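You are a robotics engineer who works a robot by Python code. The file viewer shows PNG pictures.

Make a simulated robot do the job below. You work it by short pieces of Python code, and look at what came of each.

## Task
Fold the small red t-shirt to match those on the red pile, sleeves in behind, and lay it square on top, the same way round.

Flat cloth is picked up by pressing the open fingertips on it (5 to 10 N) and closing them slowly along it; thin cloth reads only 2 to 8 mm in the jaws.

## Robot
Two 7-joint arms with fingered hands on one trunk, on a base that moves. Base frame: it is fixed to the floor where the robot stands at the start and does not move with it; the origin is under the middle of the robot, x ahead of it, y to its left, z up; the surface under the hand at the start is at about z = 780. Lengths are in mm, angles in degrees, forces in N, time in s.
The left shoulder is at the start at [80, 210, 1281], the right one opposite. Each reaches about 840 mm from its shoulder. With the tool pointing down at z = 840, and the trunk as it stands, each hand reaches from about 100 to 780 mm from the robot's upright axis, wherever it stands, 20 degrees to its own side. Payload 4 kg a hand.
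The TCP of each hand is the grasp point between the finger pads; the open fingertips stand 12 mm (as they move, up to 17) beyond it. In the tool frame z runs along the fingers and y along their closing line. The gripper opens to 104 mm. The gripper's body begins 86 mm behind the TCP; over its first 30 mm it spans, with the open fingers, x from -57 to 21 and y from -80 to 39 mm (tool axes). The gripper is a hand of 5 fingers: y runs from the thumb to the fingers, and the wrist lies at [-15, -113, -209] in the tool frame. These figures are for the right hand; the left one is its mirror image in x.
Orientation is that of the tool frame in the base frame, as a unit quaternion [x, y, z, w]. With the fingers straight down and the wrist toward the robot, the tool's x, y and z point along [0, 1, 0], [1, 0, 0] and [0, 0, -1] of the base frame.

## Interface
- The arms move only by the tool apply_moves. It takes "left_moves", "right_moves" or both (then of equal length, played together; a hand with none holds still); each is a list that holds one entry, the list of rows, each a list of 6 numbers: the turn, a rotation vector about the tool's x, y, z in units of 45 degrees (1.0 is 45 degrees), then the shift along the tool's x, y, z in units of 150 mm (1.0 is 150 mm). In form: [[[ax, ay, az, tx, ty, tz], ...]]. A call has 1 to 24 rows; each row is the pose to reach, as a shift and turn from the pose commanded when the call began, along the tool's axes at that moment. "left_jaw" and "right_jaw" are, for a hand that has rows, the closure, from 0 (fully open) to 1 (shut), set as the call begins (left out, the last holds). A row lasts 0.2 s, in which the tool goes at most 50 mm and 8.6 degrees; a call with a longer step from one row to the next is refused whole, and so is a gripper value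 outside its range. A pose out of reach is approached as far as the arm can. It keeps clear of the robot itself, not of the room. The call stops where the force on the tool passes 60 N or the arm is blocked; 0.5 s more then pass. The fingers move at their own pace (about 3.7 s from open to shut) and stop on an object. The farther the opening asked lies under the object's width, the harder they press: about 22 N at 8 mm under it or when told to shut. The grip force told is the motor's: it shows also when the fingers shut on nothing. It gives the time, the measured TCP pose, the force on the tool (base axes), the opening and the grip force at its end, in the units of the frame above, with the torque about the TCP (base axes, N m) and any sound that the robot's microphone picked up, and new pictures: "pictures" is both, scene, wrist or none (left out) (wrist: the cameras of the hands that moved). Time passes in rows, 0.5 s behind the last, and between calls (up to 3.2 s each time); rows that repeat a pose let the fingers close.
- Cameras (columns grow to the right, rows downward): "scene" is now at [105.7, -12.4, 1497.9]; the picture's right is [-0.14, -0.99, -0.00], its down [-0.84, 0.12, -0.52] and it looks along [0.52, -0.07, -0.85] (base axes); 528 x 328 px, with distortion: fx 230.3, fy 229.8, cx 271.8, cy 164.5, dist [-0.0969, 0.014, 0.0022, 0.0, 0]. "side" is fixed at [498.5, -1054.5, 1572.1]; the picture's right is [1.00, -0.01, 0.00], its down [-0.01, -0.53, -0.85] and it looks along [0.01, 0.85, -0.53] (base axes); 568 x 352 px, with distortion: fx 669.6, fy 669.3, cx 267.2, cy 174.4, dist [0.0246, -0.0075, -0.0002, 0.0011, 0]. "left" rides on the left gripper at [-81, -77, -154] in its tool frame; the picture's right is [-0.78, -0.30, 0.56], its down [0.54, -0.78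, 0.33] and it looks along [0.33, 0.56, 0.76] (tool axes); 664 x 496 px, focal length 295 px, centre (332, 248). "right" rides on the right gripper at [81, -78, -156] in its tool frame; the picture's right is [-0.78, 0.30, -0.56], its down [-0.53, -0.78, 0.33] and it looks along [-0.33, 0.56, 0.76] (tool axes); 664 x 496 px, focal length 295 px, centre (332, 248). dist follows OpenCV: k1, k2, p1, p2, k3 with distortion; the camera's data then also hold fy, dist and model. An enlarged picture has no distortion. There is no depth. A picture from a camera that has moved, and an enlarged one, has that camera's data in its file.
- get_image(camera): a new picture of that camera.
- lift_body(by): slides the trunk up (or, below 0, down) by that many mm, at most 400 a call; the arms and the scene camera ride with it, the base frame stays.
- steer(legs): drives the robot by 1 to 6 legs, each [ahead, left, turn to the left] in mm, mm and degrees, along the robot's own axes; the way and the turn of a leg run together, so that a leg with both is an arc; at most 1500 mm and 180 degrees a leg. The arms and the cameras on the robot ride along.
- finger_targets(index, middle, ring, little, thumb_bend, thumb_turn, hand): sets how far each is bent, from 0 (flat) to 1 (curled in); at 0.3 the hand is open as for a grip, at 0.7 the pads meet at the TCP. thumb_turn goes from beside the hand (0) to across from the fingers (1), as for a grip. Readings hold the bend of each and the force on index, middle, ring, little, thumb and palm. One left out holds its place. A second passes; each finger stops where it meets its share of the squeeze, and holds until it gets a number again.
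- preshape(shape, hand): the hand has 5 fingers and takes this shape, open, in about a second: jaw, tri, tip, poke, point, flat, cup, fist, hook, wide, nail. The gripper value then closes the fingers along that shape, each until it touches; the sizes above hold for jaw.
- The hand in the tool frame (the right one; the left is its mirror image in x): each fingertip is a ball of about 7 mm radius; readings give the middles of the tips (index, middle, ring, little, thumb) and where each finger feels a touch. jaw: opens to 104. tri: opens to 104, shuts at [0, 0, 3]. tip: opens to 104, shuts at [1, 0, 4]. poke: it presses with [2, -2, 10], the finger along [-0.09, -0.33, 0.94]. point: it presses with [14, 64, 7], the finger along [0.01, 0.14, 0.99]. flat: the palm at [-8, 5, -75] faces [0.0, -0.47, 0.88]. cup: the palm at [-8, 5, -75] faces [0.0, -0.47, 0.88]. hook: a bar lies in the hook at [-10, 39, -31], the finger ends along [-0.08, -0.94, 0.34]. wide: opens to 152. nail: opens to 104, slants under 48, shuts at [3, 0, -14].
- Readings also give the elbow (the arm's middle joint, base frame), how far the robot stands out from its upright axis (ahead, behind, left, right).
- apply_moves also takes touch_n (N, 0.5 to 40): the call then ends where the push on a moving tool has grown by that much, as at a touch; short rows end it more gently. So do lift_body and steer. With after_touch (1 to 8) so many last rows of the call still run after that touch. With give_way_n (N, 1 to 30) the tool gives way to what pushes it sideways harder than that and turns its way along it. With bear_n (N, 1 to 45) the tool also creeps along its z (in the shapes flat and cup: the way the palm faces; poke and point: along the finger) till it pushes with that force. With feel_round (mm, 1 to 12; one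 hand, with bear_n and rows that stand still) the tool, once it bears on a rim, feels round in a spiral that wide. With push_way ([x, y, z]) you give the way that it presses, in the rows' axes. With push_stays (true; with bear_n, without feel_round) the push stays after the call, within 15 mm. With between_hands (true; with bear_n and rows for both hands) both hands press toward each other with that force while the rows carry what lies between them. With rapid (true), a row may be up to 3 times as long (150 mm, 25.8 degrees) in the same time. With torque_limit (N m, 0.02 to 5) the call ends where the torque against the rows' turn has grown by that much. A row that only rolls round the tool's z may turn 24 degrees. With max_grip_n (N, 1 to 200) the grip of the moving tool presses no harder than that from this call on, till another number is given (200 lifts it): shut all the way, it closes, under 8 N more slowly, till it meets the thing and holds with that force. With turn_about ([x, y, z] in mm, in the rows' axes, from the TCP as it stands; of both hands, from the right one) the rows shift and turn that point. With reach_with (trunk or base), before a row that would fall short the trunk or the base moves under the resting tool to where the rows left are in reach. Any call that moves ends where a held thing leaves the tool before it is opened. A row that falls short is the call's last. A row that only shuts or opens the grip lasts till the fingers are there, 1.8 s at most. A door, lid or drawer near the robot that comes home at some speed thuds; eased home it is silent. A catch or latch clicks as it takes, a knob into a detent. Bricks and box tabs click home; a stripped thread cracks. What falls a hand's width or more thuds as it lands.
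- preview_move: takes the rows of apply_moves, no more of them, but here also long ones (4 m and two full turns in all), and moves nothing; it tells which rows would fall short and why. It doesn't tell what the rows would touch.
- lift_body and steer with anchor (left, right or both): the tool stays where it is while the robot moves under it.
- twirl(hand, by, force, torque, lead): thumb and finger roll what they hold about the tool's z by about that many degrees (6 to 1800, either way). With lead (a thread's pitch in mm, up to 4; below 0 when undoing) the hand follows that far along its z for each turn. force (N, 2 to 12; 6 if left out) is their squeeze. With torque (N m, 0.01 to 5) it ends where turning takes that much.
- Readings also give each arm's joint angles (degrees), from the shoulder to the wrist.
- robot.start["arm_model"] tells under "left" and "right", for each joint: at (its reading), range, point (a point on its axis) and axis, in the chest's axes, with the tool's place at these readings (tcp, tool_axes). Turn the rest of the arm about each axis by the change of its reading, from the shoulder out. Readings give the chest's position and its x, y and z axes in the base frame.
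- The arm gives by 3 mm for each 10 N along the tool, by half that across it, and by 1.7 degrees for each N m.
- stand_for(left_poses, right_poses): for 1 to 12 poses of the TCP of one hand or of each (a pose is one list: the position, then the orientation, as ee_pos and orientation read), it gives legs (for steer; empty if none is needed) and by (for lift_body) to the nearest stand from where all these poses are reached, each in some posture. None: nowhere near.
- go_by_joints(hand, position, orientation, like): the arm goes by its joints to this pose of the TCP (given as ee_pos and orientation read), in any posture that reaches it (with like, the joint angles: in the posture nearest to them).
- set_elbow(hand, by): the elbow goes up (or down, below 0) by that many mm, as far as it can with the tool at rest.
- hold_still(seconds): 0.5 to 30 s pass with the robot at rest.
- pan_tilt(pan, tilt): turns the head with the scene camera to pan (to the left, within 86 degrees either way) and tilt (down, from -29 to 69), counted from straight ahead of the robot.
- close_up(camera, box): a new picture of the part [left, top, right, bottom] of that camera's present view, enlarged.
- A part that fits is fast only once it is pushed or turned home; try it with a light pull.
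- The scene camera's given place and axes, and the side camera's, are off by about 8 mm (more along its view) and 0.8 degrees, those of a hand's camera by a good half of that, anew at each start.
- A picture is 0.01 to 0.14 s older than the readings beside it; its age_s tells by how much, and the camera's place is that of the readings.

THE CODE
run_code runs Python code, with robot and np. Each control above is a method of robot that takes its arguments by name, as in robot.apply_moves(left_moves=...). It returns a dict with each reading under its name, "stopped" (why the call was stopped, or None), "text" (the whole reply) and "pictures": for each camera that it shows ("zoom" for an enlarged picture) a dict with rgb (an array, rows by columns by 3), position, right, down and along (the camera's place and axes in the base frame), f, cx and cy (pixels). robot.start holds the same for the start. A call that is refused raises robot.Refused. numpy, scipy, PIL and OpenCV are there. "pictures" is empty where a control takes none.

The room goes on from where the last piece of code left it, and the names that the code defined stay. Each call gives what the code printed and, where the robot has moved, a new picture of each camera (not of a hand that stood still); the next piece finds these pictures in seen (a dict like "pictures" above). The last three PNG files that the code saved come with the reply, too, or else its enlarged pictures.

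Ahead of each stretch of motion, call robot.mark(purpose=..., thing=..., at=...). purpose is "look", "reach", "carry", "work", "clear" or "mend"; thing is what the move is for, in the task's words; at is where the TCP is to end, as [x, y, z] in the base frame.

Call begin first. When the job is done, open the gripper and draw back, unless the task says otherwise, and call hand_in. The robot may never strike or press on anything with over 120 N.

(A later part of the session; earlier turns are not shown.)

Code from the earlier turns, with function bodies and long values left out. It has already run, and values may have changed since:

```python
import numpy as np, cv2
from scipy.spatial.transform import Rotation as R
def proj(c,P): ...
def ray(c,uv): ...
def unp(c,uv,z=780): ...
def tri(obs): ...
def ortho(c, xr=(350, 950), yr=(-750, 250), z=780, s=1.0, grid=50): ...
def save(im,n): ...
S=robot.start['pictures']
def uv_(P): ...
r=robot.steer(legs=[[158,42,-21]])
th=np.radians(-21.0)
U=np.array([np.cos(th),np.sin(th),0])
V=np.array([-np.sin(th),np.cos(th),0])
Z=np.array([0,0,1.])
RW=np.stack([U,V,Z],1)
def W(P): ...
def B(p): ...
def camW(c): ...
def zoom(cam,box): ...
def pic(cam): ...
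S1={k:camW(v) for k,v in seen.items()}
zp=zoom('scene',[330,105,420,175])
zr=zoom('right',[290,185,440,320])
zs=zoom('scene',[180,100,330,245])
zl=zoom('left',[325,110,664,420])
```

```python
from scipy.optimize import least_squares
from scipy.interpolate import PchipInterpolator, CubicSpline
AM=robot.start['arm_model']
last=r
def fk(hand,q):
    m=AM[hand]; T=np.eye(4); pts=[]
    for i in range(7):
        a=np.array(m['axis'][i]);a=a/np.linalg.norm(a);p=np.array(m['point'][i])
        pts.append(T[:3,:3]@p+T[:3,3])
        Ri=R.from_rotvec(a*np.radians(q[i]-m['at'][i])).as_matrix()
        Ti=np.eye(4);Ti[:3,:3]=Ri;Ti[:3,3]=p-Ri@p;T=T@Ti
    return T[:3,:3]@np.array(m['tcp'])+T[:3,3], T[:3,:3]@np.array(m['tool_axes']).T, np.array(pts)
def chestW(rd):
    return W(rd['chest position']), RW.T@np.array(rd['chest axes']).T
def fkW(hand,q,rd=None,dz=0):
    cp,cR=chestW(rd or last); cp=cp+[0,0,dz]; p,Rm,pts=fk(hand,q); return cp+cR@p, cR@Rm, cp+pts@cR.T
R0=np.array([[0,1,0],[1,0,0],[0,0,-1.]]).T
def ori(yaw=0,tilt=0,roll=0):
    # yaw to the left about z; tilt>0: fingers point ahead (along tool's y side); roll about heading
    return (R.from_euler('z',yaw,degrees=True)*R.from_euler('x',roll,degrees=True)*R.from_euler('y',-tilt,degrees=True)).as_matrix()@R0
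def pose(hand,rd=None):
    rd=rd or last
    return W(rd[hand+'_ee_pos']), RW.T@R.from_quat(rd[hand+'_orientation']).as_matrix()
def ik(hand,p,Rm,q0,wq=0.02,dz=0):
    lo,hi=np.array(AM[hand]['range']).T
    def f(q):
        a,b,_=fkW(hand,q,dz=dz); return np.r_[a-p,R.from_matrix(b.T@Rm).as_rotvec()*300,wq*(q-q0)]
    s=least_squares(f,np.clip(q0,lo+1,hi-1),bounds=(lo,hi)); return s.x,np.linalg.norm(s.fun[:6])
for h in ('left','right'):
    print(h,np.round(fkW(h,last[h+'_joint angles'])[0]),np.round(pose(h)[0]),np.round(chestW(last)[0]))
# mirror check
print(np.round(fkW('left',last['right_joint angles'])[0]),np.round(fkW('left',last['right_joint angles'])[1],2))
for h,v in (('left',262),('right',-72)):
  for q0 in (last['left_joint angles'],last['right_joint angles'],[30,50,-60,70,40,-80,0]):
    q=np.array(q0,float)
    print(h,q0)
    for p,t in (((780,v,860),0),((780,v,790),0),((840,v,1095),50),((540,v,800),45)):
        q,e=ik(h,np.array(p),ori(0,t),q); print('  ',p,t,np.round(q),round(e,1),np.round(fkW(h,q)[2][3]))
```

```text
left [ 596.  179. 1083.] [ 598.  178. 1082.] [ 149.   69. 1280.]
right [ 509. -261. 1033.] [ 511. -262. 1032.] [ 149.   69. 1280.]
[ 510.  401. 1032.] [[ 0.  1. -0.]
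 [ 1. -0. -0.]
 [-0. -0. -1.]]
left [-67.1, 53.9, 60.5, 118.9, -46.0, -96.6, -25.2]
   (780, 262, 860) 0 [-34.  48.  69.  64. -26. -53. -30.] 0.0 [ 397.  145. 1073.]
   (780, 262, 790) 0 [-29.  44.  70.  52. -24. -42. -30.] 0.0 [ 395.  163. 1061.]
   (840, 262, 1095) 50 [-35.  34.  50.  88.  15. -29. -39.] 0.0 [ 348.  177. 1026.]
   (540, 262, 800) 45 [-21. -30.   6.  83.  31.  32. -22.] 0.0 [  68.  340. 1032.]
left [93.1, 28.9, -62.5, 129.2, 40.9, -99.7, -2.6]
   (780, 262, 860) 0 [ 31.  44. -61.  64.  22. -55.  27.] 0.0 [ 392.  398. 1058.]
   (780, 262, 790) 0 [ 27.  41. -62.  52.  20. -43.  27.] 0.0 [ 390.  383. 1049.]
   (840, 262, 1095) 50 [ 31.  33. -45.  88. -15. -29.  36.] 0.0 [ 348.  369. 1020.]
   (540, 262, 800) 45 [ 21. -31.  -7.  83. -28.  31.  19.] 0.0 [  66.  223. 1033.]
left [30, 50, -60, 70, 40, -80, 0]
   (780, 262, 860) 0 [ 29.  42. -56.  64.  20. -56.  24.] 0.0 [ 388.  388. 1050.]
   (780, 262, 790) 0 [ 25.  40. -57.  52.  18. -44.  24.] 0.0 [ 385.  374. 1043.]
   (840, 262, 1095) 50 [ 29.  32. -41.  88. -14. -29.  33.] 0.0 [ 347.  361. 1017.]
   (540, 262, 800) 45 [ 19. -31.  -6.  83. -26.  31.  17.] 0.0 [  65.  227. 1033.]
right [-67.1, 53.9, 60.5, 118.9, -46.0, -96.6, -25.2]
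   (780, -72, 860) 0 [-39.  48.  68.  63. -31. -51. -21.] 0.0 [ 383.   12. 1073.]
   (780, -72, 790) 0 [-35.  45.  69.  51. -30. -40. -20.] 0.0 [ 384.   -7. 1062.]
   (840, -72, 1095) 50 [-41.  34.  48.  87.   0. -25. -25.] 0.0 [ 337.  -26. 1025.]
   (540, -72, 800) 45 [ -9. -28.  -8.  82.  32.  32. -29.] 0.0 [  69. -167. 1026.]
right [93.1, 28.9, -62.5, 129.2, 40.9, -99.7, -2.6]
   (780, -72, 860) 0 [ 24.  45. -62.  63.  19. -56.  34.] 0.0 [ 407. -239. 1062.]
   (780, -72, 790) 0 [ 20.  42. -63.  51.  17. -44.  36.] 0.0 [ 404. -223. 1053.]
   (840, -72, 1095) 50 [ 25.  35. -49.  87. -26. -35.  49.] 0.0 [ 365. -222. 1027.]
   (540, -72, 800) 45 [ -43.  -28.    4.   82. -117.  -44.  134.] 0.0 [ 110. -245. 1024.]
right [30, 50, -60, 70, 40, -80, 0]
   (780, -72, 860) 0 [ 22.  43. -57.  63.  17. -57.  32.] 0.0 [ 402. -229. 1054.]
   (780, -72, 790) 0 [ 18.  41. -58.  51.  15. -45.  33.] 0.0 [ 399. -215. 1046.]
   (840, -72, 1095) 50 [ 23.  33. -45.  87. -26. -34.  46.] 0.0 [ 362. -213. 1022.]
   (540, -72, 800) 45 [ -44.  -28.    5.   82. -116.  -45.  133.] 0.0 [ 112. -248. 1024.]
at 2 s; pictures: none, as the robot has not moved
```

```python
qa=np.array(last['left_joint angles']); qb,e=ik('left',np.array([783,266,850]),ori(-2.3,0),np.array([35,46,-66,64,24,-55,29.]))
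print(np.round(qb),e)
for s in np.linspace(0,1,11):
    p,Rm,pts=fkW('left',qa+(qb-qa)*s); print(round(s,1),np.round(p),'wrist',np.round(pts[5]),'elbow',np.round(pts[3]),'z',np.round(Rm[:,2],2))
def quatB(Rm): return [float(x) for x in R.from_matrix(RW@Rm).as_quat()]
def L(x): return [float(round(a,2)) for a in x]
def rows_from(hand,poses,start=None):
    p0,Rm0=start or pose(hand)
    return [[float(x) for x in np.r_[R.from_matrix(Rm0.T@Rm).as_rotvec()/np.radians(45),Rm0.T@(np.asarray(p)-p0)/150]] for p,Rm in poses]
from scipy.spatial.transform import RotationSpline
def path(start,wps,n,ease=True,ts=None):
    """smooth path through waypoints [(p,R)..] in n rows"""
    P=np.array([start[0]]+[w[0] for w in wps],float); Rs=[start[1]]+[w[1] for w in wps]
    rv=np.array([R.from_matrix(x@Rs[0].T).as_rotvec() for x in Rs])
    if ts is None:
        d=np.maximum(np.linalg.norm(np.diff(P,axis=0),axis=1),np.degrees(np.linalg.norm(np.diff(rv,axis=0),axis=1))*5)+1e-3
        t=np.r_[0,np.cumsum(d)]/d.sum()
    else: t=np.r_[0,ts]
    s=np.arange(1,n+1)/n
    if ease: s=0.5*s+0.5*(3*s**2-2*s**3)
    fp=PchipInterpolator(t,P); fr=PchipInterpolator(t,rv)
    return [(fp(x),R.from_rotvec(fr(x)).as_matrix()@Rs[0]) for x in s]
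def steps(start,ps):
    a=[start]+ps
    return round(max(np.linalg.norm(a[i+1][0]-a[i][0]) for i in range(len(ps))),1), round(max(np.degrees(R.from_matrix(a[i][1].T@a[i+1][1]).magnitude()) for i in range(len(ps))),1)
def eul(Rm):
    e=R.from_matrix(Rm@R0.T).as_euler('ZXY',degrees=True); return np.round([e[0],-e[2],e[1]],1)
def show(rd=None):
    rd=rd or last
    print('t',rd['t'],'stopped',rd['stopped'])
    for h in ('left','right'):
        p,Rm=pose(h,rd)
        print(h,np.round(p,1),'yaw,tilt,roll',eul(Rm),'F',np.round(W(rd[h+'_contact_force']),1),'gap',rd[h+'_finger_gap'],'grip',rd[h+'_grasp_force'],'ff',rd[h+'_finger forces'],'q',np.round(rd[h+'_joint angles']).tolist(),'elbow',np.round(W(rd[h+'_elbow'])))
def go(left=None,right=None,sl=None,sr=None,**kw):
    global last
    if left is not None: kw['left_moves']=[rows_from('left',left,sl)]
    if right is not None: kw['right_moves']=[rows_from('right',right,sr)]
    last=robot.apply_moves(**kw); show(); return last
def prev(left=None,right=None,sl=None,sr=None):
    kw={}
    if left is not None: kw['left_moves']=[rows_from('left',left,sl)]
    if right is not None: kw['right_moves']=[rows_from('right',right,sr)]
    print(robot.preview_move(**kw)['text'])
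def mark(purpose,thing,p): robot.mark(purpose=purpose,thing=thing,at=L(B(p)))
pr=path(pose('right'),[((770,-68,850),ori(-2.3,0))],10); print(steps(pose('right'),pr)); prev(right=pr)
```

```text
[ 32.  46. -66.  61.  27. -51.  25.] 0.0014815034538222934
0.0 [ 596.  179. 1083.] wrist [ 483.  194. 1292.] elbow [ 302.   56. 1096.] z [-0.  0. -1.]
0.1 [ 659.  168. 1133.] wrist [ 506.  185. 1315.] elbow [ 340.   77. 1090.] z [ 0.2   0.   -0.98]
0.2 [ 707.  154. 1176.] wrist [ 528.  175. 1332.] elbow [ 373.  105. 1084.] z [ 0.36  0.01 -0.93]
0.3 [ 744.  136. 1204.] wrist [ 549.  163. 1339.] elbow [ 400.  138. 1080.] z [ 0.46  0.01 -0.89]
0.4 [ 773.  120. 1209.] wrist [ 572.  153. 1334.] elbow [ 421.  176. 1076.] z [ 0.51  0.02 -0.86]
0.5 [ 797.  109. 1191.] wrist [ 598.  148. 1316.] elbow [ 434.  216. 1073.] z [ 0.52  0.02 -0.86]
0.6 [ 816.  109. 1149.] wrist [ 624.  151. 1284.] elbow [ 441.  257. 1071.] z [ 0.48  0.02 -0.88]
0.7 [ 828.  125. 1088.] wrist [ 648.  165. 1239.] elbow [ 440.  299. 1069.] z [ 0.4   0.03 -0.92]
0.8 [ 828.  157. 1013.] wrist [ 667.  193. 1185.] elbow [ 431.  338. 1068.] z [ 0.28  0.03 -0.96]
0.9 [814. 206. 932.] wrist [ 676.  234. 1124.] elbow [ 417.  376. 1068.] z [ 0.14  0.03 -0.99]
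1.0 [783. 266. 850.] wrist [ 670.  286. 1059.] elbow [ 396.  409. 1068.] z [ 0. -0. -1.]
(np.float64(46.0), np.float64(0.3))
every row is in reach
right fingertips at the last pose, as now bent (base frame): [[749.0, -356.0, 848.0], [744.0, -372.0, 847.0], [737.0, -387.0, 851.0], [729.0, -400.0, 870.0], [640.0, -315.0, 849.0]]
at 2 s; pictures: scene, side
```

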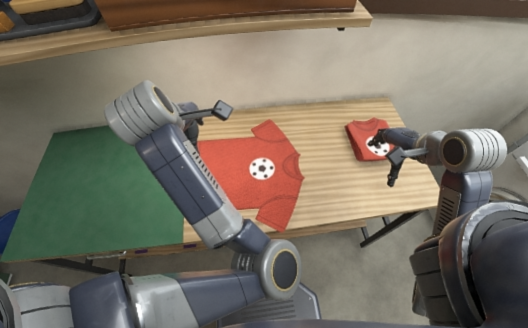

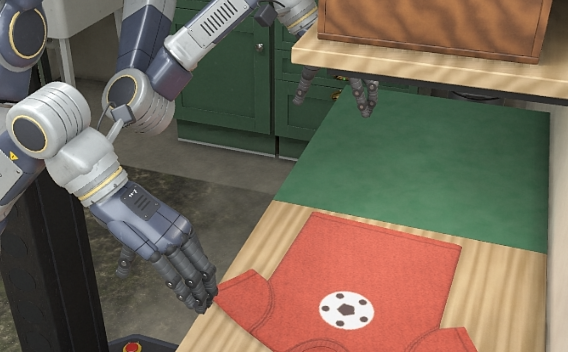

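```python
for mid in ((650,225,900),(620,230,900)):
  qa2,e=ik('left',np.array(mid),ori(-2.3,0),qa); print(np.round(qa2))
  for s in np.linspace(0,1,6):
    p,Rm,pts=fkW('left',qa2+(qb-qa2)*s); print(round(s,1),np.round(p),'wrist',np.round(pts[5]),'elbow',np.round(pts[3]),'z',np.round(Rm[:,2],2))
```

```text
[-66.  34.  83. 100. -18. -69. -27.]
0.0 [650. 225. 900.] wrist [ 537.  245. 1109.] elbow [ 275.  121. 1030.] z [ 0. -0. -1.]
0.2 [749. 164. 993.] wrist [ 591.  218. 1164.] elbow [ 331.  147. 1032.] z [ 0.24 -0.15 -0.96]
0.4 [ 803.  124. 1057.] wrist [ 629.  199. 1201.] elbow [ 378.  195. 1035.] z [ 0.35 -0.22 -0.91]
0.6 [ 827.  115. 1052.] wrist [ 656.  192. 1199.] elbow [ 409.  260. 1042.] z [ 0.34 -0.2  -0.92]
0.8 [827. 157. 974.] wrist [ 675.  216. 1149.] elbow [ 416.  334. 1053.] z [ 0.22 -0.12 -0.97]
1.0 [783. 266. 850.] wrist [ 670.  286. 1059.] elbow [ 396.  409. 1068.] z [ 0. -0. -1.]
[-75.  33.  92. 106. -17. -69. -28.]
0.0 [620. 230. 900.] wrist [ 507.  250. 1109.] elbow [ 249.  118. 1028.] z [-0. -0. -1.]
0.2 [728. 155. 995.] wrist [ 569.  217. 1162.] elbow [ 311.  136. 1030.] z [ 0.24 -0.19 -0.95]
0.4 [ 789.  108. 1068.] wrist [ 614.  194. 1205.] elbow [ 367.  181. 1034.] z [ 0.36 -0.27 -0.89]
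0.6 [ 819.   95. 1069.] wrist [ 647.  184. 1208.] elbow [ 405.  248. 1041.] z [ 0.36 -0.26 -0.9 ]
0.8 [825. 141. 986.] wrist [ 672.  208. 1156.] elbow [ 416.  328. 1052.] z [ 0.23 -0.15 -0.96]
1.0 [783. 266. 850.] wrist [ 670.  286. 1059.] elbow [ 396.  409. 1068.] z [ 0. -0. -1.]
at 2 s; pictures: none, as the robot has not moved
```

```python
gl=np.array([786,262,835.]); gr=np.array([772,-70,835.]); Rg=ori(-2.3,0)
pl=path(pose('left'),[((700,225,935),Rg),(gl,Rg)],11); pr=path(pose('right'),[((670,-135,925),Rg),(gr,Rg)],11)
print(steps(pose('left'),pl),steps(pose('right'),pr))
mark("reach","small red t-shirt",gr)
go(pl,pr,left_jaw=0.33,right_jaw=0.33)
print(last['left_fingertips'],last['right_fingertips'])
```

```text
(np.float64(36.4), np.float64(0.5)) (np.float64(42.9), np.float64(0.5))
t 5.2 stopped None
left [785.8 263.  834.6] yaw,tilt,roll [-2.1  0.1  0.1] F [0.6 0.9 1.7] gap 69.5 grip 0.1 ff [0.0, 0.0, 0.0, 0.1, 0.0, 0.0] q [-31.0, 47.0, 69.0, 59.0, -24.0, -50.0, -33.0] elbow [ 398.  154. 1070.]
right [772.1 -69.7 834.8] yaw,tilt,roll [-2.1  0.1  0.1] F [-1.  -2.   0.1] gap 70.9 grip 0.1 ff [0.1, 0.1, 0.1, 0.0, 0.0, 0.1] q [24.0, 42.0, -62.0, 62.0, 14.0, -54.0, 38.0] elbow [ 395. -233. 1051.]
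[[-6.1, 42.2, 4.3], [11.7, 42.3, 3.9], [27.1, 41.4, -0.4], [42.4, 44.0, -12.7], [0.4, -43.0, 3.2]] [[7.0, 42.0, 4.1], [-11.7, 41.8, 3.9], [-27.2, 42.6, 0.4], [-43.1, 43.9, -12.5], [0.2, -42.1, 2.7]]
at 5 s; pictures: scene, right, left, side
```

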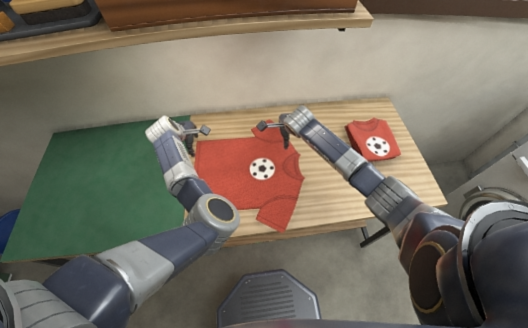

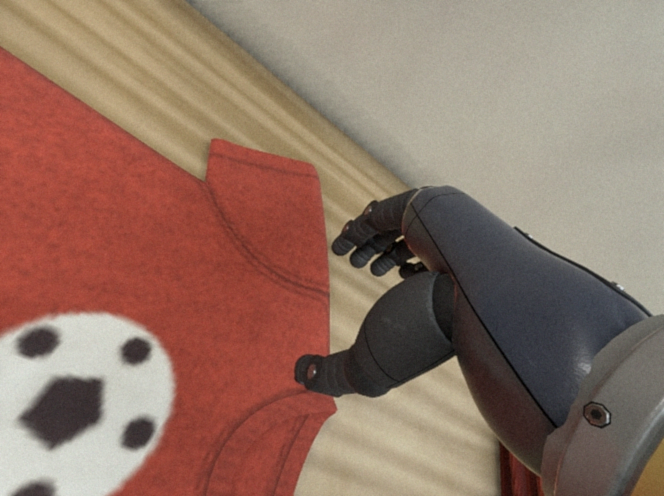

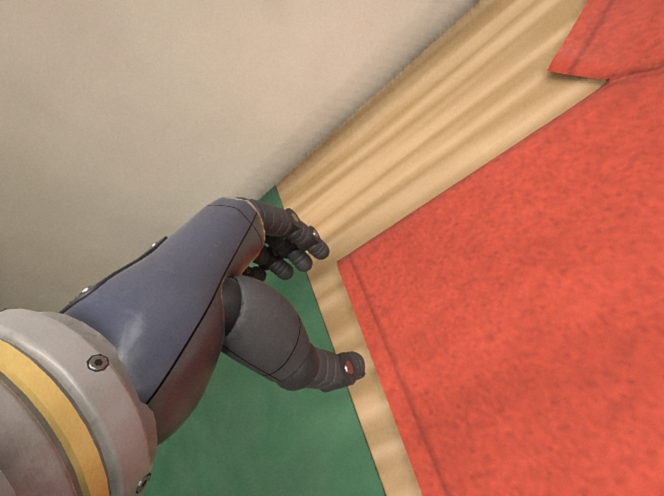

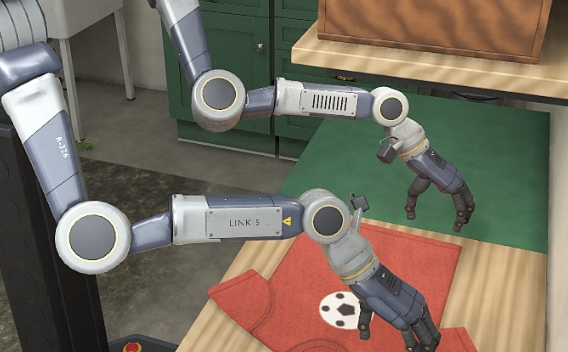

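```python
S2={k:camW(v) for k,v in seen.items()}
def tipsW(h,rd=None):
    rd=rd or last; p,Rm=pose(h,rd); return p+np.array(rd[h+'_fingertips'])@Rm.T
def drawpts(im,pts,xr,yr,s,col=(0,255,0),rad=7):
    im=np.ascontiguousarray(im)
    for p in pts: cv2.circle(im,(int((yr[1]-p[1])*s),int((xr[1]-p[0])*s)),int(rad*s),col,1)
    return im
xr,yr=(650,950),(-150,320)
a=drawpts(ortho(S2['left'],xr,yr,z=778,s=2),tipsW('left'),xr,yr,2)
b=drawpts(ortho(S2['right'],xr,yr,z=778,s=2),tipsW('right'),xr,yr,2)
save(np.vstack([a,b]),'a.png')
zp2=zoom('scene',[330,105,420,175]); save(zp2['rgb'],'b.png')
save(ortho(zp2,(600,900),(-560,-260),z=800,s=3,grid=25),'c.png')
for h in ('left','right'): print(np.round(proj(S2[h],tipsW(h))),np.round(proj(S2['side'],tipsW(h))))
```

```text
[[325. 248.]
 [306. 261.]
 [287. 271.]
 [260. 274.]
 [358. 372.]] [[459. 229.]
 [461. 223.]
 [462. 217.]
 [466. 208.]
 [414. 216.]]
[[338. 247.]
 [357. 261.]
 [376. 270.]
 [404. 274.]
 [306. 369.]] [[424. 348.]
 [421. 357.]
 [420. 363.]
 [420. 365.]
 [367. 334.]]
at 5 s; pictures: a.png, b.png, c.png
```

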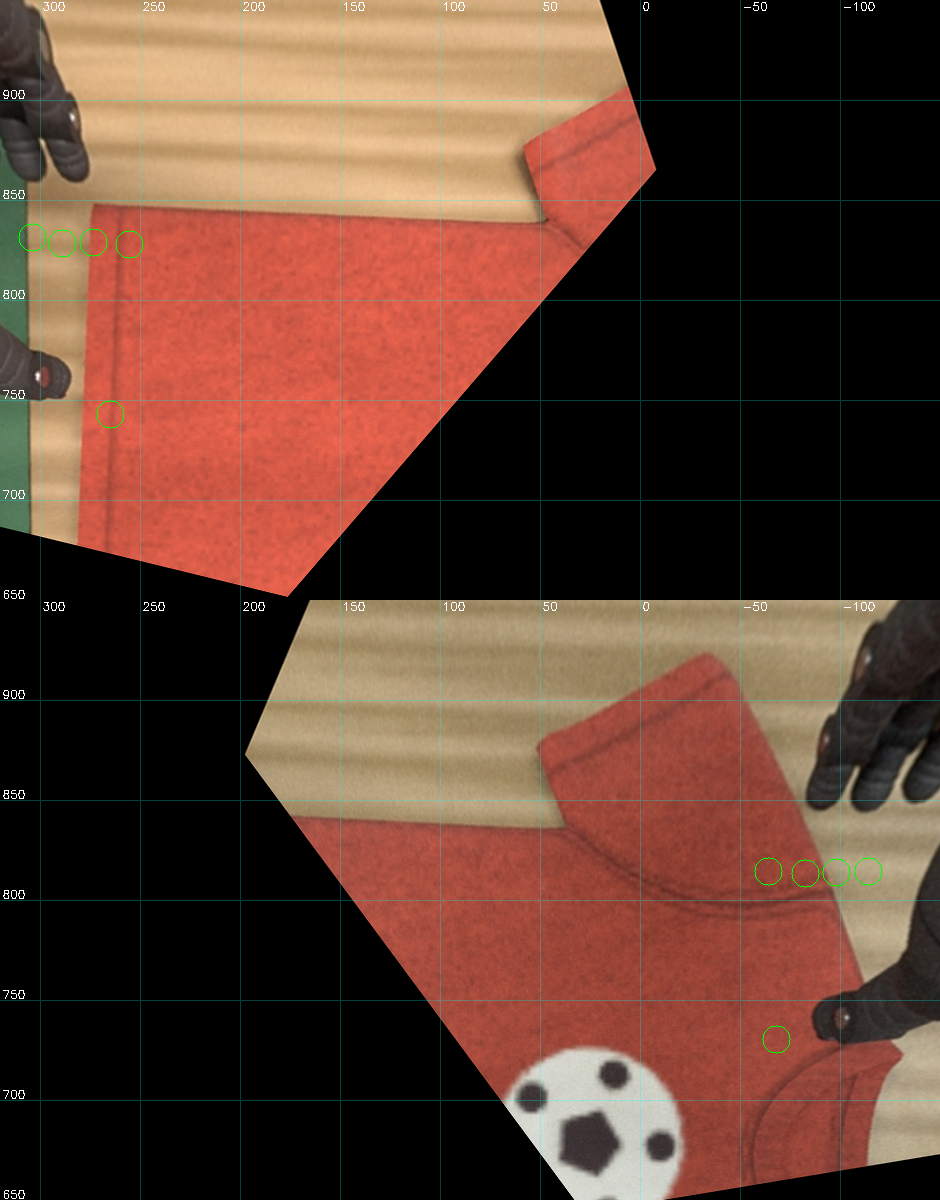

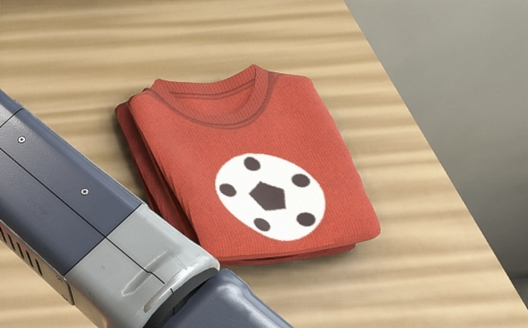

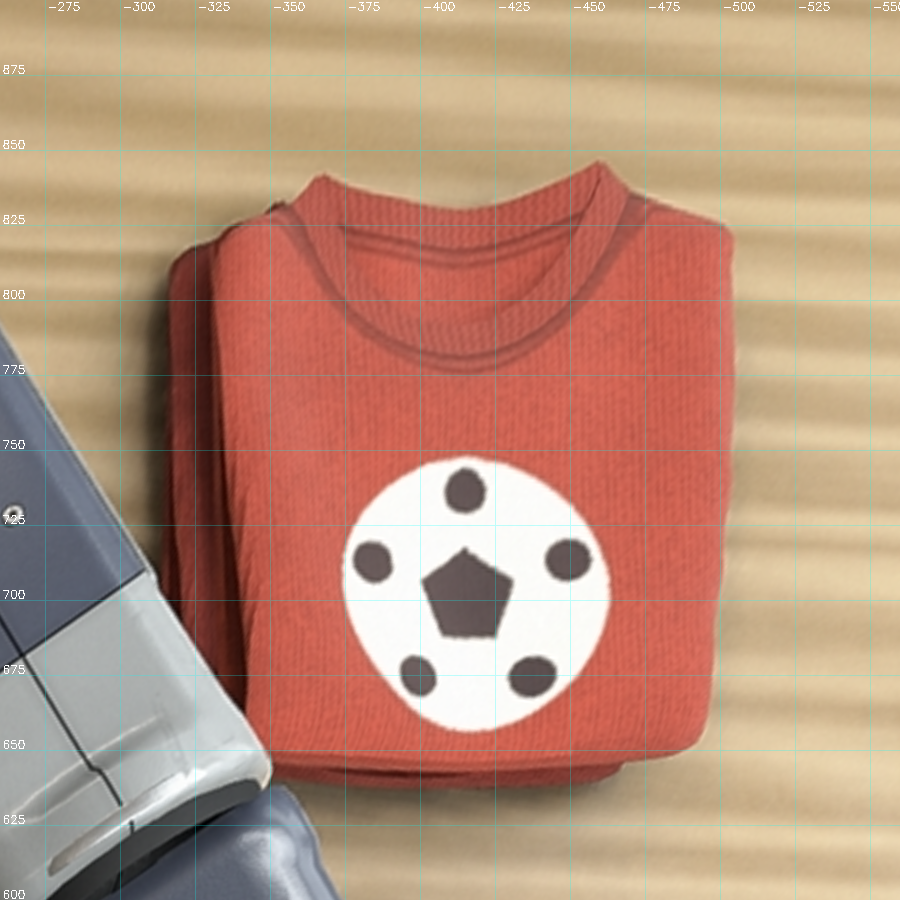

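```python
S0={k:camW(v) for k,v in S.items()}
views=[('scene',0,S0['scene']),('right',0,S0['right']),('left',0,S0['left']),('side',1,S1['side']),('scene',1,zs),('right',1,S1['right']),('left',1,S1['left']),('right',1,S2['right']),('left',1,S2['left'])]
xr,yr=(400,980),(-180,340); s=2
ref=ortho(S1['left'],xr,yr,z=778,s=s,grid=0)
feat=[(690,34),(722,22),(711,61),(670,63),(656,25),(688,0),(850,277),(550,290),(841,47),(538,60),(880,60),(504,76),(925,-24),(732,-116)]
def gray(im): 
    im=im.astype(np.float32); return (im[...,1]/(im[...,0]+20))*100+0.15*im[...,1]
obs=[]
for vi,(nm,st,c) in enumerate(views):
    o=ortho(c,xr,yr,z=778,s=s,grid=0); g=gray(o); gr_=gray(ref); out=[]
    for fi,(u,v) in enumerate(feat):
        r_,c_=int((xr[1]-u)*s),int((yr[1]-v)*s); h=26; m=34
        T=gr_[r_-h:r_+h+1,c_-h:c_+h+1]; A=g[r_-h-m:r_+h+m+1,c_-h-m:c_+h+m+1]
        res=cv2.matchTemplate(A,T,cv2.TM_CCOEFF_NORMED); res=np.nan_to_num(res)
        if 1<=fi<=5 and out and out[0][0]==0:
            yy,xx=np.mgrid[:res.shape[0],:res.shape[1]]; res=np.where(np.hypot(yy-iy0,xx-ix0)<12,res,-1)
        iy,ix=np.unravel_index(res.argmax(),res.shape)
        if fi==0: iy0,ix0=iy,ix
        if res.max()>0.85:
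            P=np.array([u-(iy-m)/s,v-(ix-m)/s,778]); px=proj(c,P)
            if 5<px[0]<c['rgb'].shape[1]-5 and 5<px[1]<c['rgb'].shape[0]-5:
                obs.append((vi,fi,px)); out.append((fi,-(iy-m)/s,-(ix-m)/s))
    print(nm,st,out)
names=['scene','side','left','right']
def corr(c,x):
    A=np.stack([c['right'],c['down'],c['along']],1); d=dict(c)
    d['position']=c['position']+A@x[:3]; A2=A@R.from_rotvec(np.radians(x[3:])).as_matrix()
    d['right'],d['down'],d['along']=A2.T; return d
def resid(x):
    cx={n:x[6*i:6*i+6] for i,n in enumerate(names)}; b=x[24:27]; z0=x[27]; Pp=x[28:].reshape(-1,3); out=[]
    cs=[corr(c,cx[nm]) for nm,st,c in views]
    for vi,fi,px in obs:
        P=Pp[fi].copy(); c=cs[vi]
        if views[vi][1]==0: P=R.from_euler('z',b[2],degrees=True).apply(P)+[b[0],b[1],0]
        dist=np.linalg.norm(P-c['position'])
        out+=list((proj(c,P)-px)*dist/c['f']/0.8)
    for n in names:
        k=1 if n in('scene','side') else 0.55
        out+=list(cx[n][:3]/(5*k))+list(cx[n][3:]/(0.5*k))
    out+=list(b/[2,2,0.2])+[(z0-780)/10]+list((Pp[:,2]-z0)/np.array([1]*10+[4,4,4,2]))
    return np.array(out)
x0=np.r_[np.zeros(27),778,np.array([(u,v,778) for u,v in feat]).ravel()]
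sol=least_squares(resid,x0,loss='soft_l1'); x=sol.x
print(np.round(x[:24].reshape(4,6),2),np.round(x[24:28],2)); print(np.round(x[28:].reshape(-1,3),1)); print(np.sqrt(np.mean(sol.fun[:2*len(obs)]**2)))
```

```text
scene 0 [(0, np.float64(-12.5), np.float64(-1.5)), (1, np.float64(-13.0), np.float64(-2.0)), (2, np.float64(-12.0), np.float64(-1.5)), (3, np.float64(-11.5), np.float64(-1.5)), (5, np.float64(-13.5), np.float64(-1.0)), (6, np.float64(-8.0), np.float64(-2.5)), (7, np.float64(-8.5), np.float64(1.5)), (8, np.float64(-14.0), np.float64(-4.0)), (9, np.float64(-12.5), np.float64(-1.0)), (10, np.float64(-11.0), np.float64(-4.0)), (11, np.float64(-13.5), np.float64(0.0)), (12, np.float64(-13.5), np.float64(-3.5)), (13, np.float64(-15.5), np.float64(-2.5))]
right 0 [(0, np.float64(-2.5), np.float64(-4.0)), (1, np.float64(-2.0), np.float64(-4.5)), (2, np.float64(-1.5), np.float64(-3.0)), (3, np.float64(-2.5), np.float64(-3.0)), (4, np.float64(-3.5), np.float64(-4.0)), (5, np.float64(-2.5), np.float64(-5.0)), (6, np.float64(2.5), np.float64(3.5)), (7, np.float64(-4.0), np.float64(5.0)), (8, np.float64(0.0), np.float64(-6.0)), (9, np.float64(-6.5), np.float64(-3.0)), (10, np.float64(5.0), np.float64(-3.5)), (11, np.float64(-7.5), np.float64(-2.0)), (12, np.float64(3.0), np.float64(-6.0)), (13, np.float64(-3.5), np.float64(-9.0))]
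left 0 [(0, np.float64(-3.0), np.float64(5.0)), (1, np.float64(-3.0), np.float64(5.0)), (2, np.float64(-3.0), np.float64(5.5)), (3, np.float64(-3.0), np.float64(5.5)), (4, np.float64(-3.5), np.float64(5.0)), (5, np.float64(-3.0), np.float64(5.0)), (6, np.float64(-3.0), np.float64(5.0)), (7, np.float64(-3.5), np.float64(5.5)), (8, np.float64(-3.5), np.float64(5.5)), (9, np.float64(-4.0), np.float64(5.5)), (10, np.float64(-2.0), np.float64(5.5)), (11, np.float64(-4.5), np.float64(5.5))]
side 1 [(0, np.float64(-14.0), np.float64(-4.5)), (1, np.float64(-14.0), np.float64(-4.5)), (2, np.float64(-14.0), np.float64(-4.0)), (3, np.float64(-14.0), np.float64(-4.0)), (4, np.float64(-14.0), np.float64(-5.0)), (5, np.float64(-14.0), np.float64(-5.0)), (6, np.float64(-11.0), np.float64(-1.0)), (7, np.float64(-13.5), np.float64(-1.0)), (8, np.float64(-11.5), np.float64(-5.0)), (9, np.float64(-14.0), np.float64(-6.5)), (10, np.float64(-13.0), np.float64(-2.5)), (11, np.float64(-17.0), np.float64(-3.5))]
scene 1 [(0, np.float64(-9.5), np.float64(-2.5)), (1, np.float64(-9.5), np.float64(-2.5)), (2, np.float64(-9.0), np.float64(-2.5)), (3, np.float64(-9.0), np.float64(-2.0)), (4, np.float64(-9.5), np.float64(-2.0)), (5, np.float64(-10.0), np.float64(-2.5)), (6, np.float64(-6.5), np.float64(-5.0)), (8, np.float64(-9.0), np.float64(-4.0)), (9, np.float64(-10.0), np.float64(0.0)), (10, np.float64(-8.5), np.float64(-4.5)), (11, np.float64(-10.0), np.float64(0.5)), (12, np.float64(-10.0), np.float64(-5.0)), (13, np.float64(-12.0), np.float64(-3.5))]
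right 1 [(0, np.float64(-3.5), np.float64(-3.5)), (1, np.float64(-2.5), np.float64(-3.5)), (2, np.float64(-3.0), np.float64(-2.5)), (3, np.float64(-4.0), np.float64(-2.5)), (4, np.float64(-4.5), np.float64(-3.5)), (5, np.float64(-4.0), np.float64(-4.0)), (8, np.float64(-0.5), np.float64(-5.0)), (10, np.float64(4.0), np.float64(-2.5)), (12, np.float64(2.5), np.float64(-5.5)), (13, np.float64(-4.5), np.float64(-9.0))]
left 1 [(0, np.float64(0.0), np.float64(0.0)), (1, np.float64(0.0), np.float64(0.0)), (2, np.float64(0.0), np.float64(0.0)), (3, np.float64(0.0), np.float64(0.0)), (4, np.float64(0.0), np.float64(0.0)), (5, np.float64(0.0), np.float64(0.0)), (6, np.float64(0.0), np.float64(0.0)), (7, np.float64(0.0), np.float64(0.0)), (8, np.float64(0.0), np.float64(0.0)), (9, np.float64(0.0), np.float64(0.0)), (10, np.float64(0.0), np.float64(0.0)), (11, np.float64(0.0), np.float64(0.0)), (12, np.float64(0.0), np.float64(0.0)), (13, np.float64(0.0), np.float64(0.0))]
right 1 [(0, np.float64(-9.5), np.float64(-9.0)), (1, np.float64(-8.5), np.float64(-9.5)), (5, np.float64(-10.0), np.float64(-10.5)), (8, np.float64(-3.0), np.float64(-9.0)), (10, np.float64(-1.0), np.float64(-8.0)), (12, np.float64(0.0), np.float64(-12.5)), (13, np.float64(-9.0), np.float64(-15.5))]
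left 1 [(6, np.float64(-2.0), np.float64(-3.0)), (8, np.float64(-0.5), np.float64(1.0)), (10, np.float64(-2.5), np.float64(0.0))]
[[ 2.670e+00 -6.050e+00 -7.110e+00 -2.200e-01  1.100e-01 -2.800e-01]
 [ 4.910e+00  9.200e-01  1.520e+00  4.000e-02  6.000e-02  2.600e-01]
 [ 1.250e+00  2.700e-01 -1.107e+01  1.000e-02  3.200e-01  4.600e-01]
 [-5.140e+00 -7.800e-01  2.720e+00 -1.800e-01  1.800e-01 -7.000e-02]] [-3.5000e-01 -3.3000e-01  7.0000e-02  7.8061e+02]
[[ 681.6   27.4  780.8]
 [ 713.4   15.2  781.1]
 [ 702.7   54.8  780.9]
 [ 661.8   57.   780.7]
 [ 647.3   18.6  780.7]
 [ 679.1   -6.7  781. ]
 [ 843.7  270.8  781. ]
 [ 543.   287.3  780.3]
 [ 834.1   39.3  779.5]
 [ 528.8   54.9  779.6]
 [ 871.5   52.4  782.3]
 [ 494.    71.6  780.3]
 [ 916.   -32.2  781.8]
 [ 722.6 -124.5  779.8]]
0.512476815297466
at 5 s; pictures: none, as the robot has not moved
```

```python
CAL={n:x[6*i:6*i+6].copy() for i,n in enumerate(names)}
def zoomc(cam,box): return corr(zoom(cam,box),CAL[cam])
def picc(cam): return corr(pic(cam),CAL[cam])
Rg=ori(-2.6,0)
gl=np.array([779,252,799.]); gr=np.array([764,-72,799.])
mark("reach","small red t-shirt",gr-[0,0,8])
go(path(pose('left'),[(gl,Rg)],3),path(pose('right'),[(gr,Rg)],3))
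def still(n): return [[[0.]*6]*n]
last=robot.apply_moves(left_moves=still(6),right_moves=still(6),bear_n=7); show(); print(last['text'])
```

```text
t 7.0 stopped None
left [778.4 251.8 799.8] yaw,tilt,roll [-2.6  0.   0.3] F [ 1.5 -0.4  2.2] gap 69.5 grip 0.0 ff [0.0, 0.0, 0.0, 0.0, 0.0, 0.0] q [-32.0, 44.0, 69.0, 55.0, -22.0, -44.0, -32.0] elbow [ 388.  158. 1059.]
right [763.2 -71.3 800.3] yaw,tilt,roll [-2.6 -0.1 -0.4] F [-1.9 -1.3 -0.4] gap 70.9 grip 0.0 ff [0.0, 0.1, 0.0, 0.0, 0.0, 0.0] q [23.0, 40.0, -64.0, 59.0, 12.0, -50.0, 41.0] elbow [ 388. -229. 1044.]
t 8.6 stopped None
left [778.1 251.7 793.7] yaw,tilt,roll [-2.6  0.1  0.2] F [ 0.6 -1.   4. ] gap 69.5 grip 0.0 ff [0.0, 0.0, 0.0, 0.0, 0.1, 0.0] q [-31.0, 44.0, 69.0, 54.0, -22.0, -43.0, -32.0] elbow [ 389.  160. 1058.]
right [763.6 -71.4 792.6] yaw,tilt,roll [-2.6  0.1 -0.2] F [-1.6 -2.9  6. ] gap 69.8 grip 0.2 ff [0.1, 0.0, 0.0, 0.0, 0.0, 0.0] q [23.0, 39.0, -64.0, 57.0, 11.0, -48.0, 41.0] elbow [ 388. -227. 1044.]
t: 8.6
left_ee_pos: [816.6, -43.9, 793.7]
left_orientation: [0.837, 0.548, 0.002, 0.0]
left_contact_force: [0.2, -1.2, 4.0]
left_mean force: [1.09, -1.43, 2.44]
left_torque: [0.39, 0.01, 0.16]
left_finger_gap: 69.5
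left_grasp_force: 0.0
left_shape: jaw
left_bend: [0.43, 0.44, 0.43, 0.43, 0.44, 0.99]
left_finger forces: [0.0, 0.0, 0.0, 0.0, 0.1, 0.0]
left_fingertips: [[-6.1, 42.2, 4.3], [11.0, 40.5, 3.8], [27.1, 41.4, -0.4], [42.4, 44.0, -12.7], [0.4, -43.0, 3.2]]
left_joint angles: [-31.0, 43.5, 69.1, 53.7, -22.0, -43.0, -32.4]
left_elbow: [421.0, 10.0, 1058.0]
right_ee_pos: [687.3, -340.3, 792.6]
right_orientation: [0.837, 0.548, -0.001, 0.002]
right_contact_force: [-2.5, -2.1, 6.0]
right_mean force: [-2.25, -1.96, 3.7]
right_torque: [0.23, -0.15, 0.4]
right_finger_gap: 69.8
right_grasp_force: 0.2
right_shape: jaw
right_bend: [0.44, 0.44, 0.43, 0.43, 0.42, 0.99]
right_finger forces: [0.1, 0.0, 0.0, 0.0, 0.0, 0.0]
right_fingertips: [[5.6, 41.7, 3.0], [-11.4, 41.1, 4.6], [-27.2, 42.6, 0.4], [-43.1, 43.9, -12.5], [-0.5, -44.5, 3.6]]
right_joint angles: [22.6, 39.4, -64.0, 56.8, 11.4, -48.2, 41.1]
right_elbow: [281.0, -351.0, 1044.0]
left joints allow a turn about the tool's z of: [60.0, -80.0]
right joints allow a turn about the tool's z of: [70.0, -80.0]
trunk travel left (down, up): [-656.0, 184.0]
robot x, y, heading: [162.5, 12.9, -21.0]
stands out: [700.0, 270.0, 300.0, 370.0]
chest position: [163.5, 12.3, 1281.0]
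chest axes: [[0.9329, -0.3602, -0.0017], [0.3602, 0.9329, 0.0003], [0.0014, -0.0009, 1.0]]
head pan, tilt: [-8.2, 58.3]
at 9 s; pictures: scene, right, left, side
```

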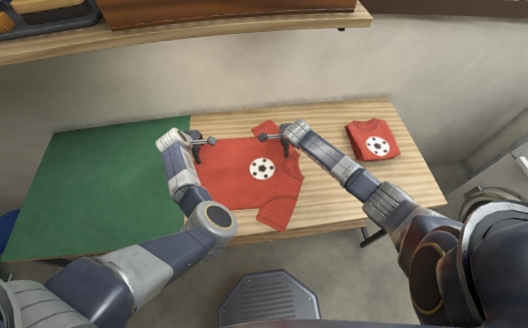

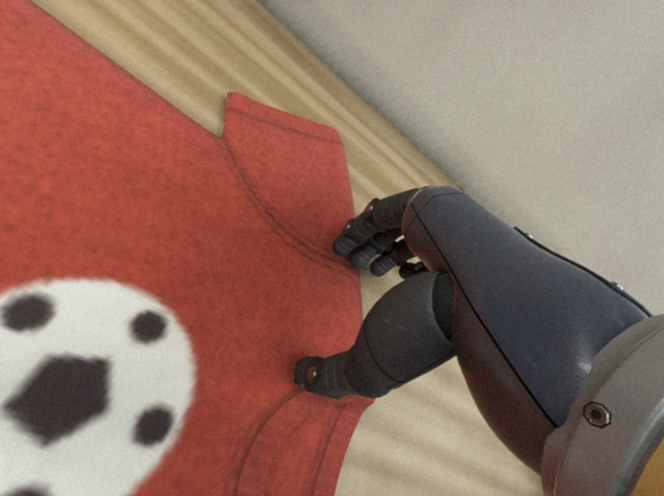

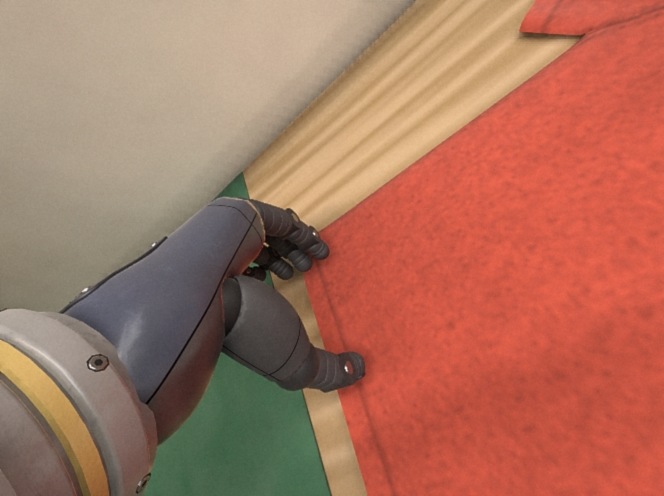

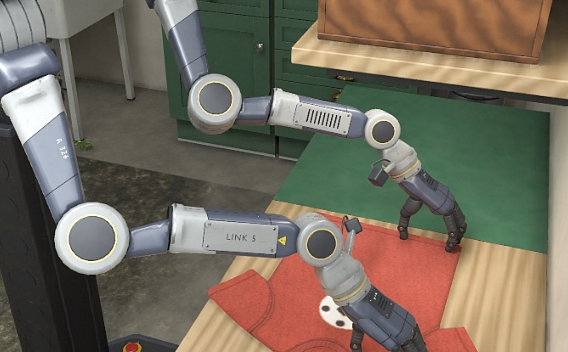

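```python
mark("work","small red t-shirt",gr-[0,0,8])
last=robot.apply_moves(left_moves=still(4),right_moves=still(4),bear_n=8.5); show()
last=robot.apply_moves(left_moves=still(14),right_moves=still(14),bear_n=8.5,left_jaw=1,right_jaw=1); show()
print(last['left_fingertips'],last['right_fingertips'])
```

```text
t 10.0 stopped None
left [778.7 251.7 793.3] yaw,tilt,roll [-2.9  0.3 -0. ] F [ 1.  -1.5 10.6] gap 69.5 grip 8.3 ff [0.1, 0.0, 0.0, 0.1, 0.1, 0.0] q [-30.0, 44.0, 69.0, 53.0, -22.0, -43.0, -33.0] elbow [ 391.  162. 1059.]
right [763.5 -71.1 792.9] yaw,tilt,roll [-2.7  0.4 -0.3] F [-1.  -2.6  8.9] gap 70.7 grip 0.0 ff [0.1, 0.0, 0.0, 0.0, 0.1, 0.1] q [22.0, 39.0, -64.0, 57.0, 11.0, -48.0, 41.0] elbow [ 388. -227. 1044.]
t 16.4 stopped None
left [779.2 252.2 794.3] yaw,tilt,roll [-2.9  0.4 -0.2] F [ 0.7 -1.2  9.9] gap 2.2 grip 22.2 ff [0.0, 0.1, 0.0, 0.0, 0.1, 0.0] q [-30.0, 44.0, 69.0, 53.0, -21.0, -43.0, -33.0] elbow [ 391.  162. 1059.]
right [763.8 -71.  793.7] yaw,tilt,roll [-2.6  0.3 -0.2] F [-0.8 -2.   7.4] gap 0.0 grip 22.1 ff [0.1, 0.1, 0.1, 0.0, 0.0, 0.0] q [22.0, 39.0, -64.0, 57.0, 11.0, -48.0, 41.0] elbow [ 388. -227. 1043.]
[[-6.3, 11.8, 5.2], [11.0, 5.8, 2.8], [26.5, 1.3, -0.3], [41.9, 4.6, -12.0], [-2.5, -0.8, 0.4]] [[6.2, 5.3, 4.0], [-9.8, 3.9, 4.5], [-27.4, 0.1, 1.3], [-43.6, 2.4, -12.2], [-0.9, -12.5, 4.3]]
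at 17 s; pictures: scene, right, left, side
```

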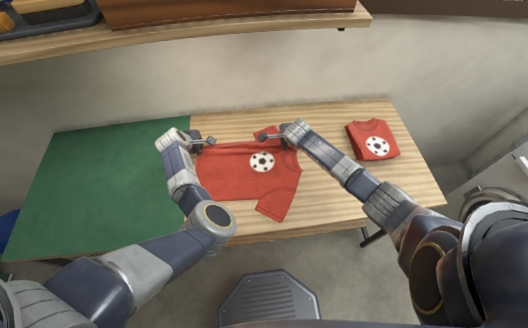

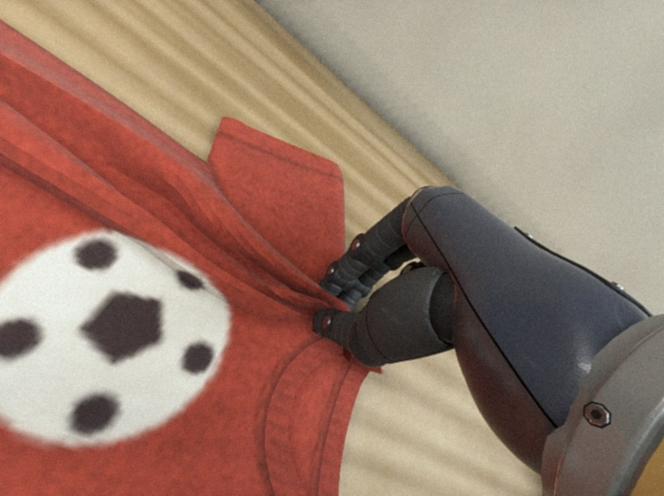

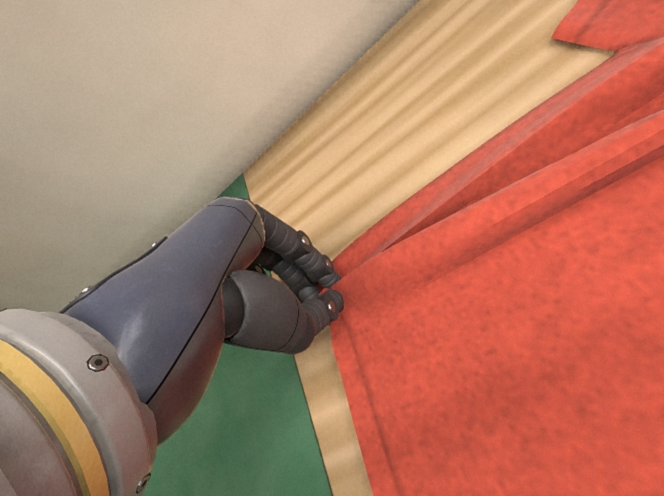

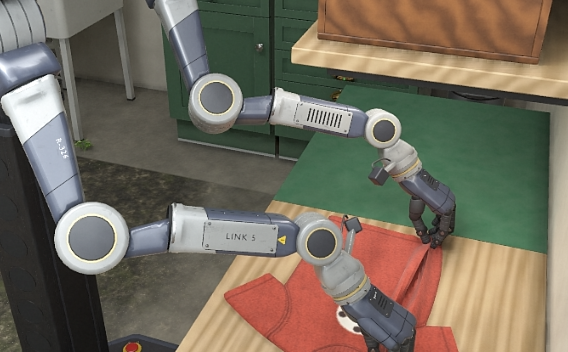

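```python
zoom('left',[250,200,430,335]);zoom('right',[240,230,420,365]);zoom('side',[330,190,490,290])
```

```text
at 17 s; pictures: 031_zoom.png, 032_zoom.png, 033_zoom.png
```

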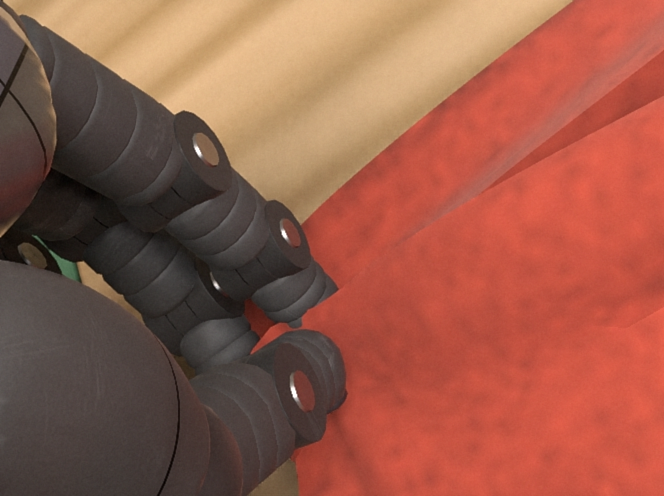

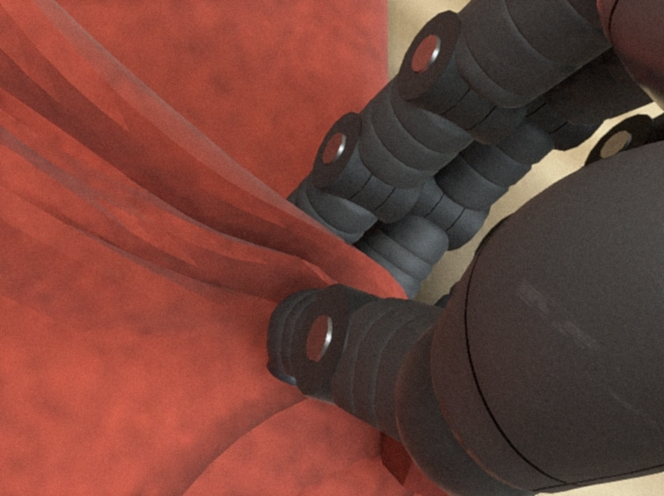

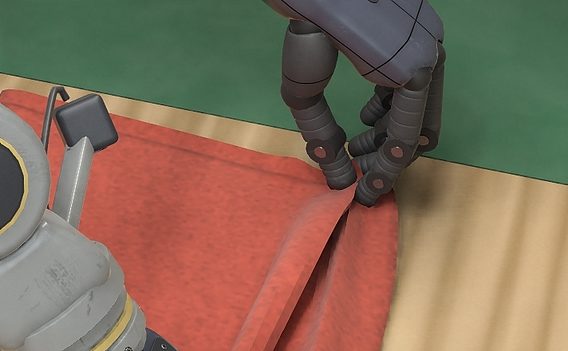

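```python
# pair frame: centre c, yaw; hands at +-half along the pair's left axis
def pair(c,yaw,tilt,half,dyaw=0):
    a=np.array([-np.sin(np.radians(yaw)),np.cos(np.radians(yaw)),0]); c=np.array(c,float)
    return (c+a*half,ori(yaw-dyaw,tilt)),(c-a*half,ori(yaw+dyaw,tilt))
def gopair(wps,n,preview=False,ease=True,ts=None,**kw):
    pl=path(pose('left'),[w[0] for w in wps],n,ease,ts); pr=path(pose('right'),[w[1] for w in wps],n,ease,ts)
    print(steps(pose('left'),pl),steps(pose('right'),pr))
    if preview: prev(pl,pr)
    else: go(pl,pr,**kw)
    return pl,pr
w=[pair((771,90,930),-2,24,162.5)]
mark("work","small red t-shirt",(840,-68,1100))
gopair(w,8)
```

```text
(np.float64(20.9), np.float64(3.6)) (np.float64(21.0), np.float64(3.7))
t 19.3 stopped None
left [776.5 252.1 924.4] yaw,tilt,roll [-1.8 23.6 -0. ] F [ 1.  -1.2  1.9] gap 2.0 grip 22.0 ff [0.0, 0.0, 0.0, 0.0, 0.0, 0.1] q [-48.0, 32.0, 70.0, 85.0, 1.0, -42.0, -37.0] elbow [ 315.  152. 1024.]
right [765.3 -73.4 924.9] yaw,tilt,roll [-2.5 23.5  0.1] F [-1.5 -0.6 -1.2] gap 0.0 grip 21.9 ff [0.1, 0.0, 0.0, 0.0, 0.0, 0.0] q [37.0, 29.0, -66.0, 86.0, -12.0, -49.0, 45.0] elbow [ 324. -236. 1014.]
at 19 s; pictures: scene, right, left, side
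```

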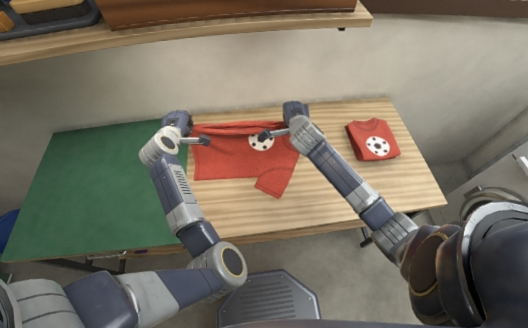

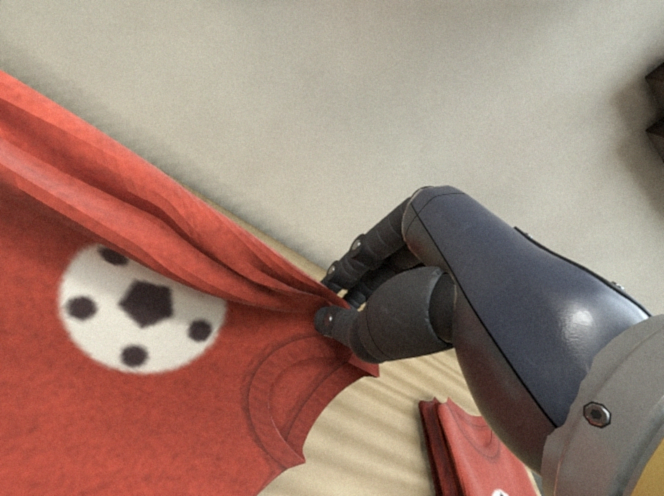

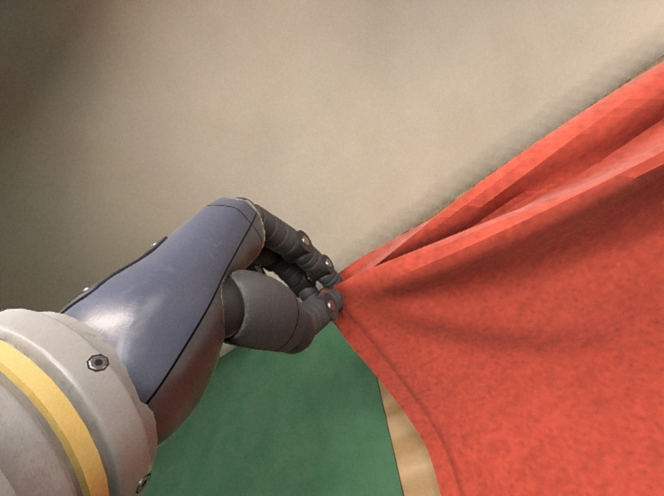

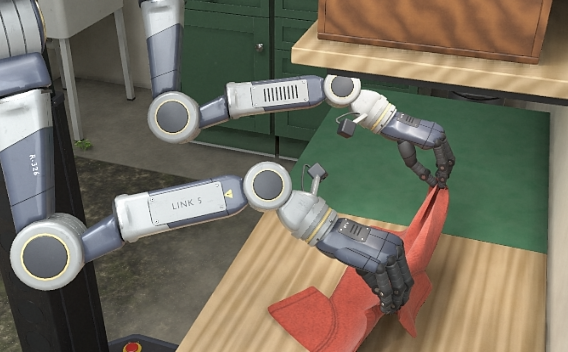

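```python
w=[pair((795,98,1030),-1,43,162.8),pair((838,105,1082),0,52,162.8)]
gopair(w,9,preview=True)
gopair(w,9)
```

```text
(np.float64(23.2), np.float64(4.1)) (np.float64(23.8), np.float64(4.2))
every row is in reach
left fingertips at the last pose, as now bent (base frame): [[886.0, -62.0, 1088.0], [887.0, -43.0, 1084.0], [889.0, -26.0, 1084.0], [887.0, -9.0, 1093.0], [876.0, -54.0, 1081.0]]
right fingertips at the last pose, as now bent (base frame): [[770.0, -351.0, 1084.0], [763.0, -369.0, 1082.0], [753.0, -380.0, 1082.0], [738.0, -391.0, 1091.0], [757.0, -353.0, 1070.0]]
(np.float64(23.2), np.float64(4.1)) (np.float64(23.8), np.float64(4.2))
t 21.9 stopped None
left [ 838.   267.5 1081.6] yaw,tilt,roll [-0.1 51.9  0.2] F [-0.2 -3.   2.4] gap 1.6 grip 22.0 ff [0.0, 0.0, 0.0, 0.0, 0.0, 0.1] q [-39.0, 34.0, 58.0, 88.0, 26.0, -27.0, -53.0] elbow [ 340.  167. 1026.]
right [ 837.7  -56.6 1082.5] yaw,tilt,roll [ 0.3 52.1  0.3] F [-3.1 -1.5 -2. ] gap 0.0 grip 22.4 ff [0.0, 0.0, 0.1, 0.0, 0.0, 0.1] q [28.0, 36.0, -58.0, 86.0, -36.0, -35.0, 63.0] elbow [ 364. -233. 1030.]
at 22 s; pictures: scene, right, left, side
```

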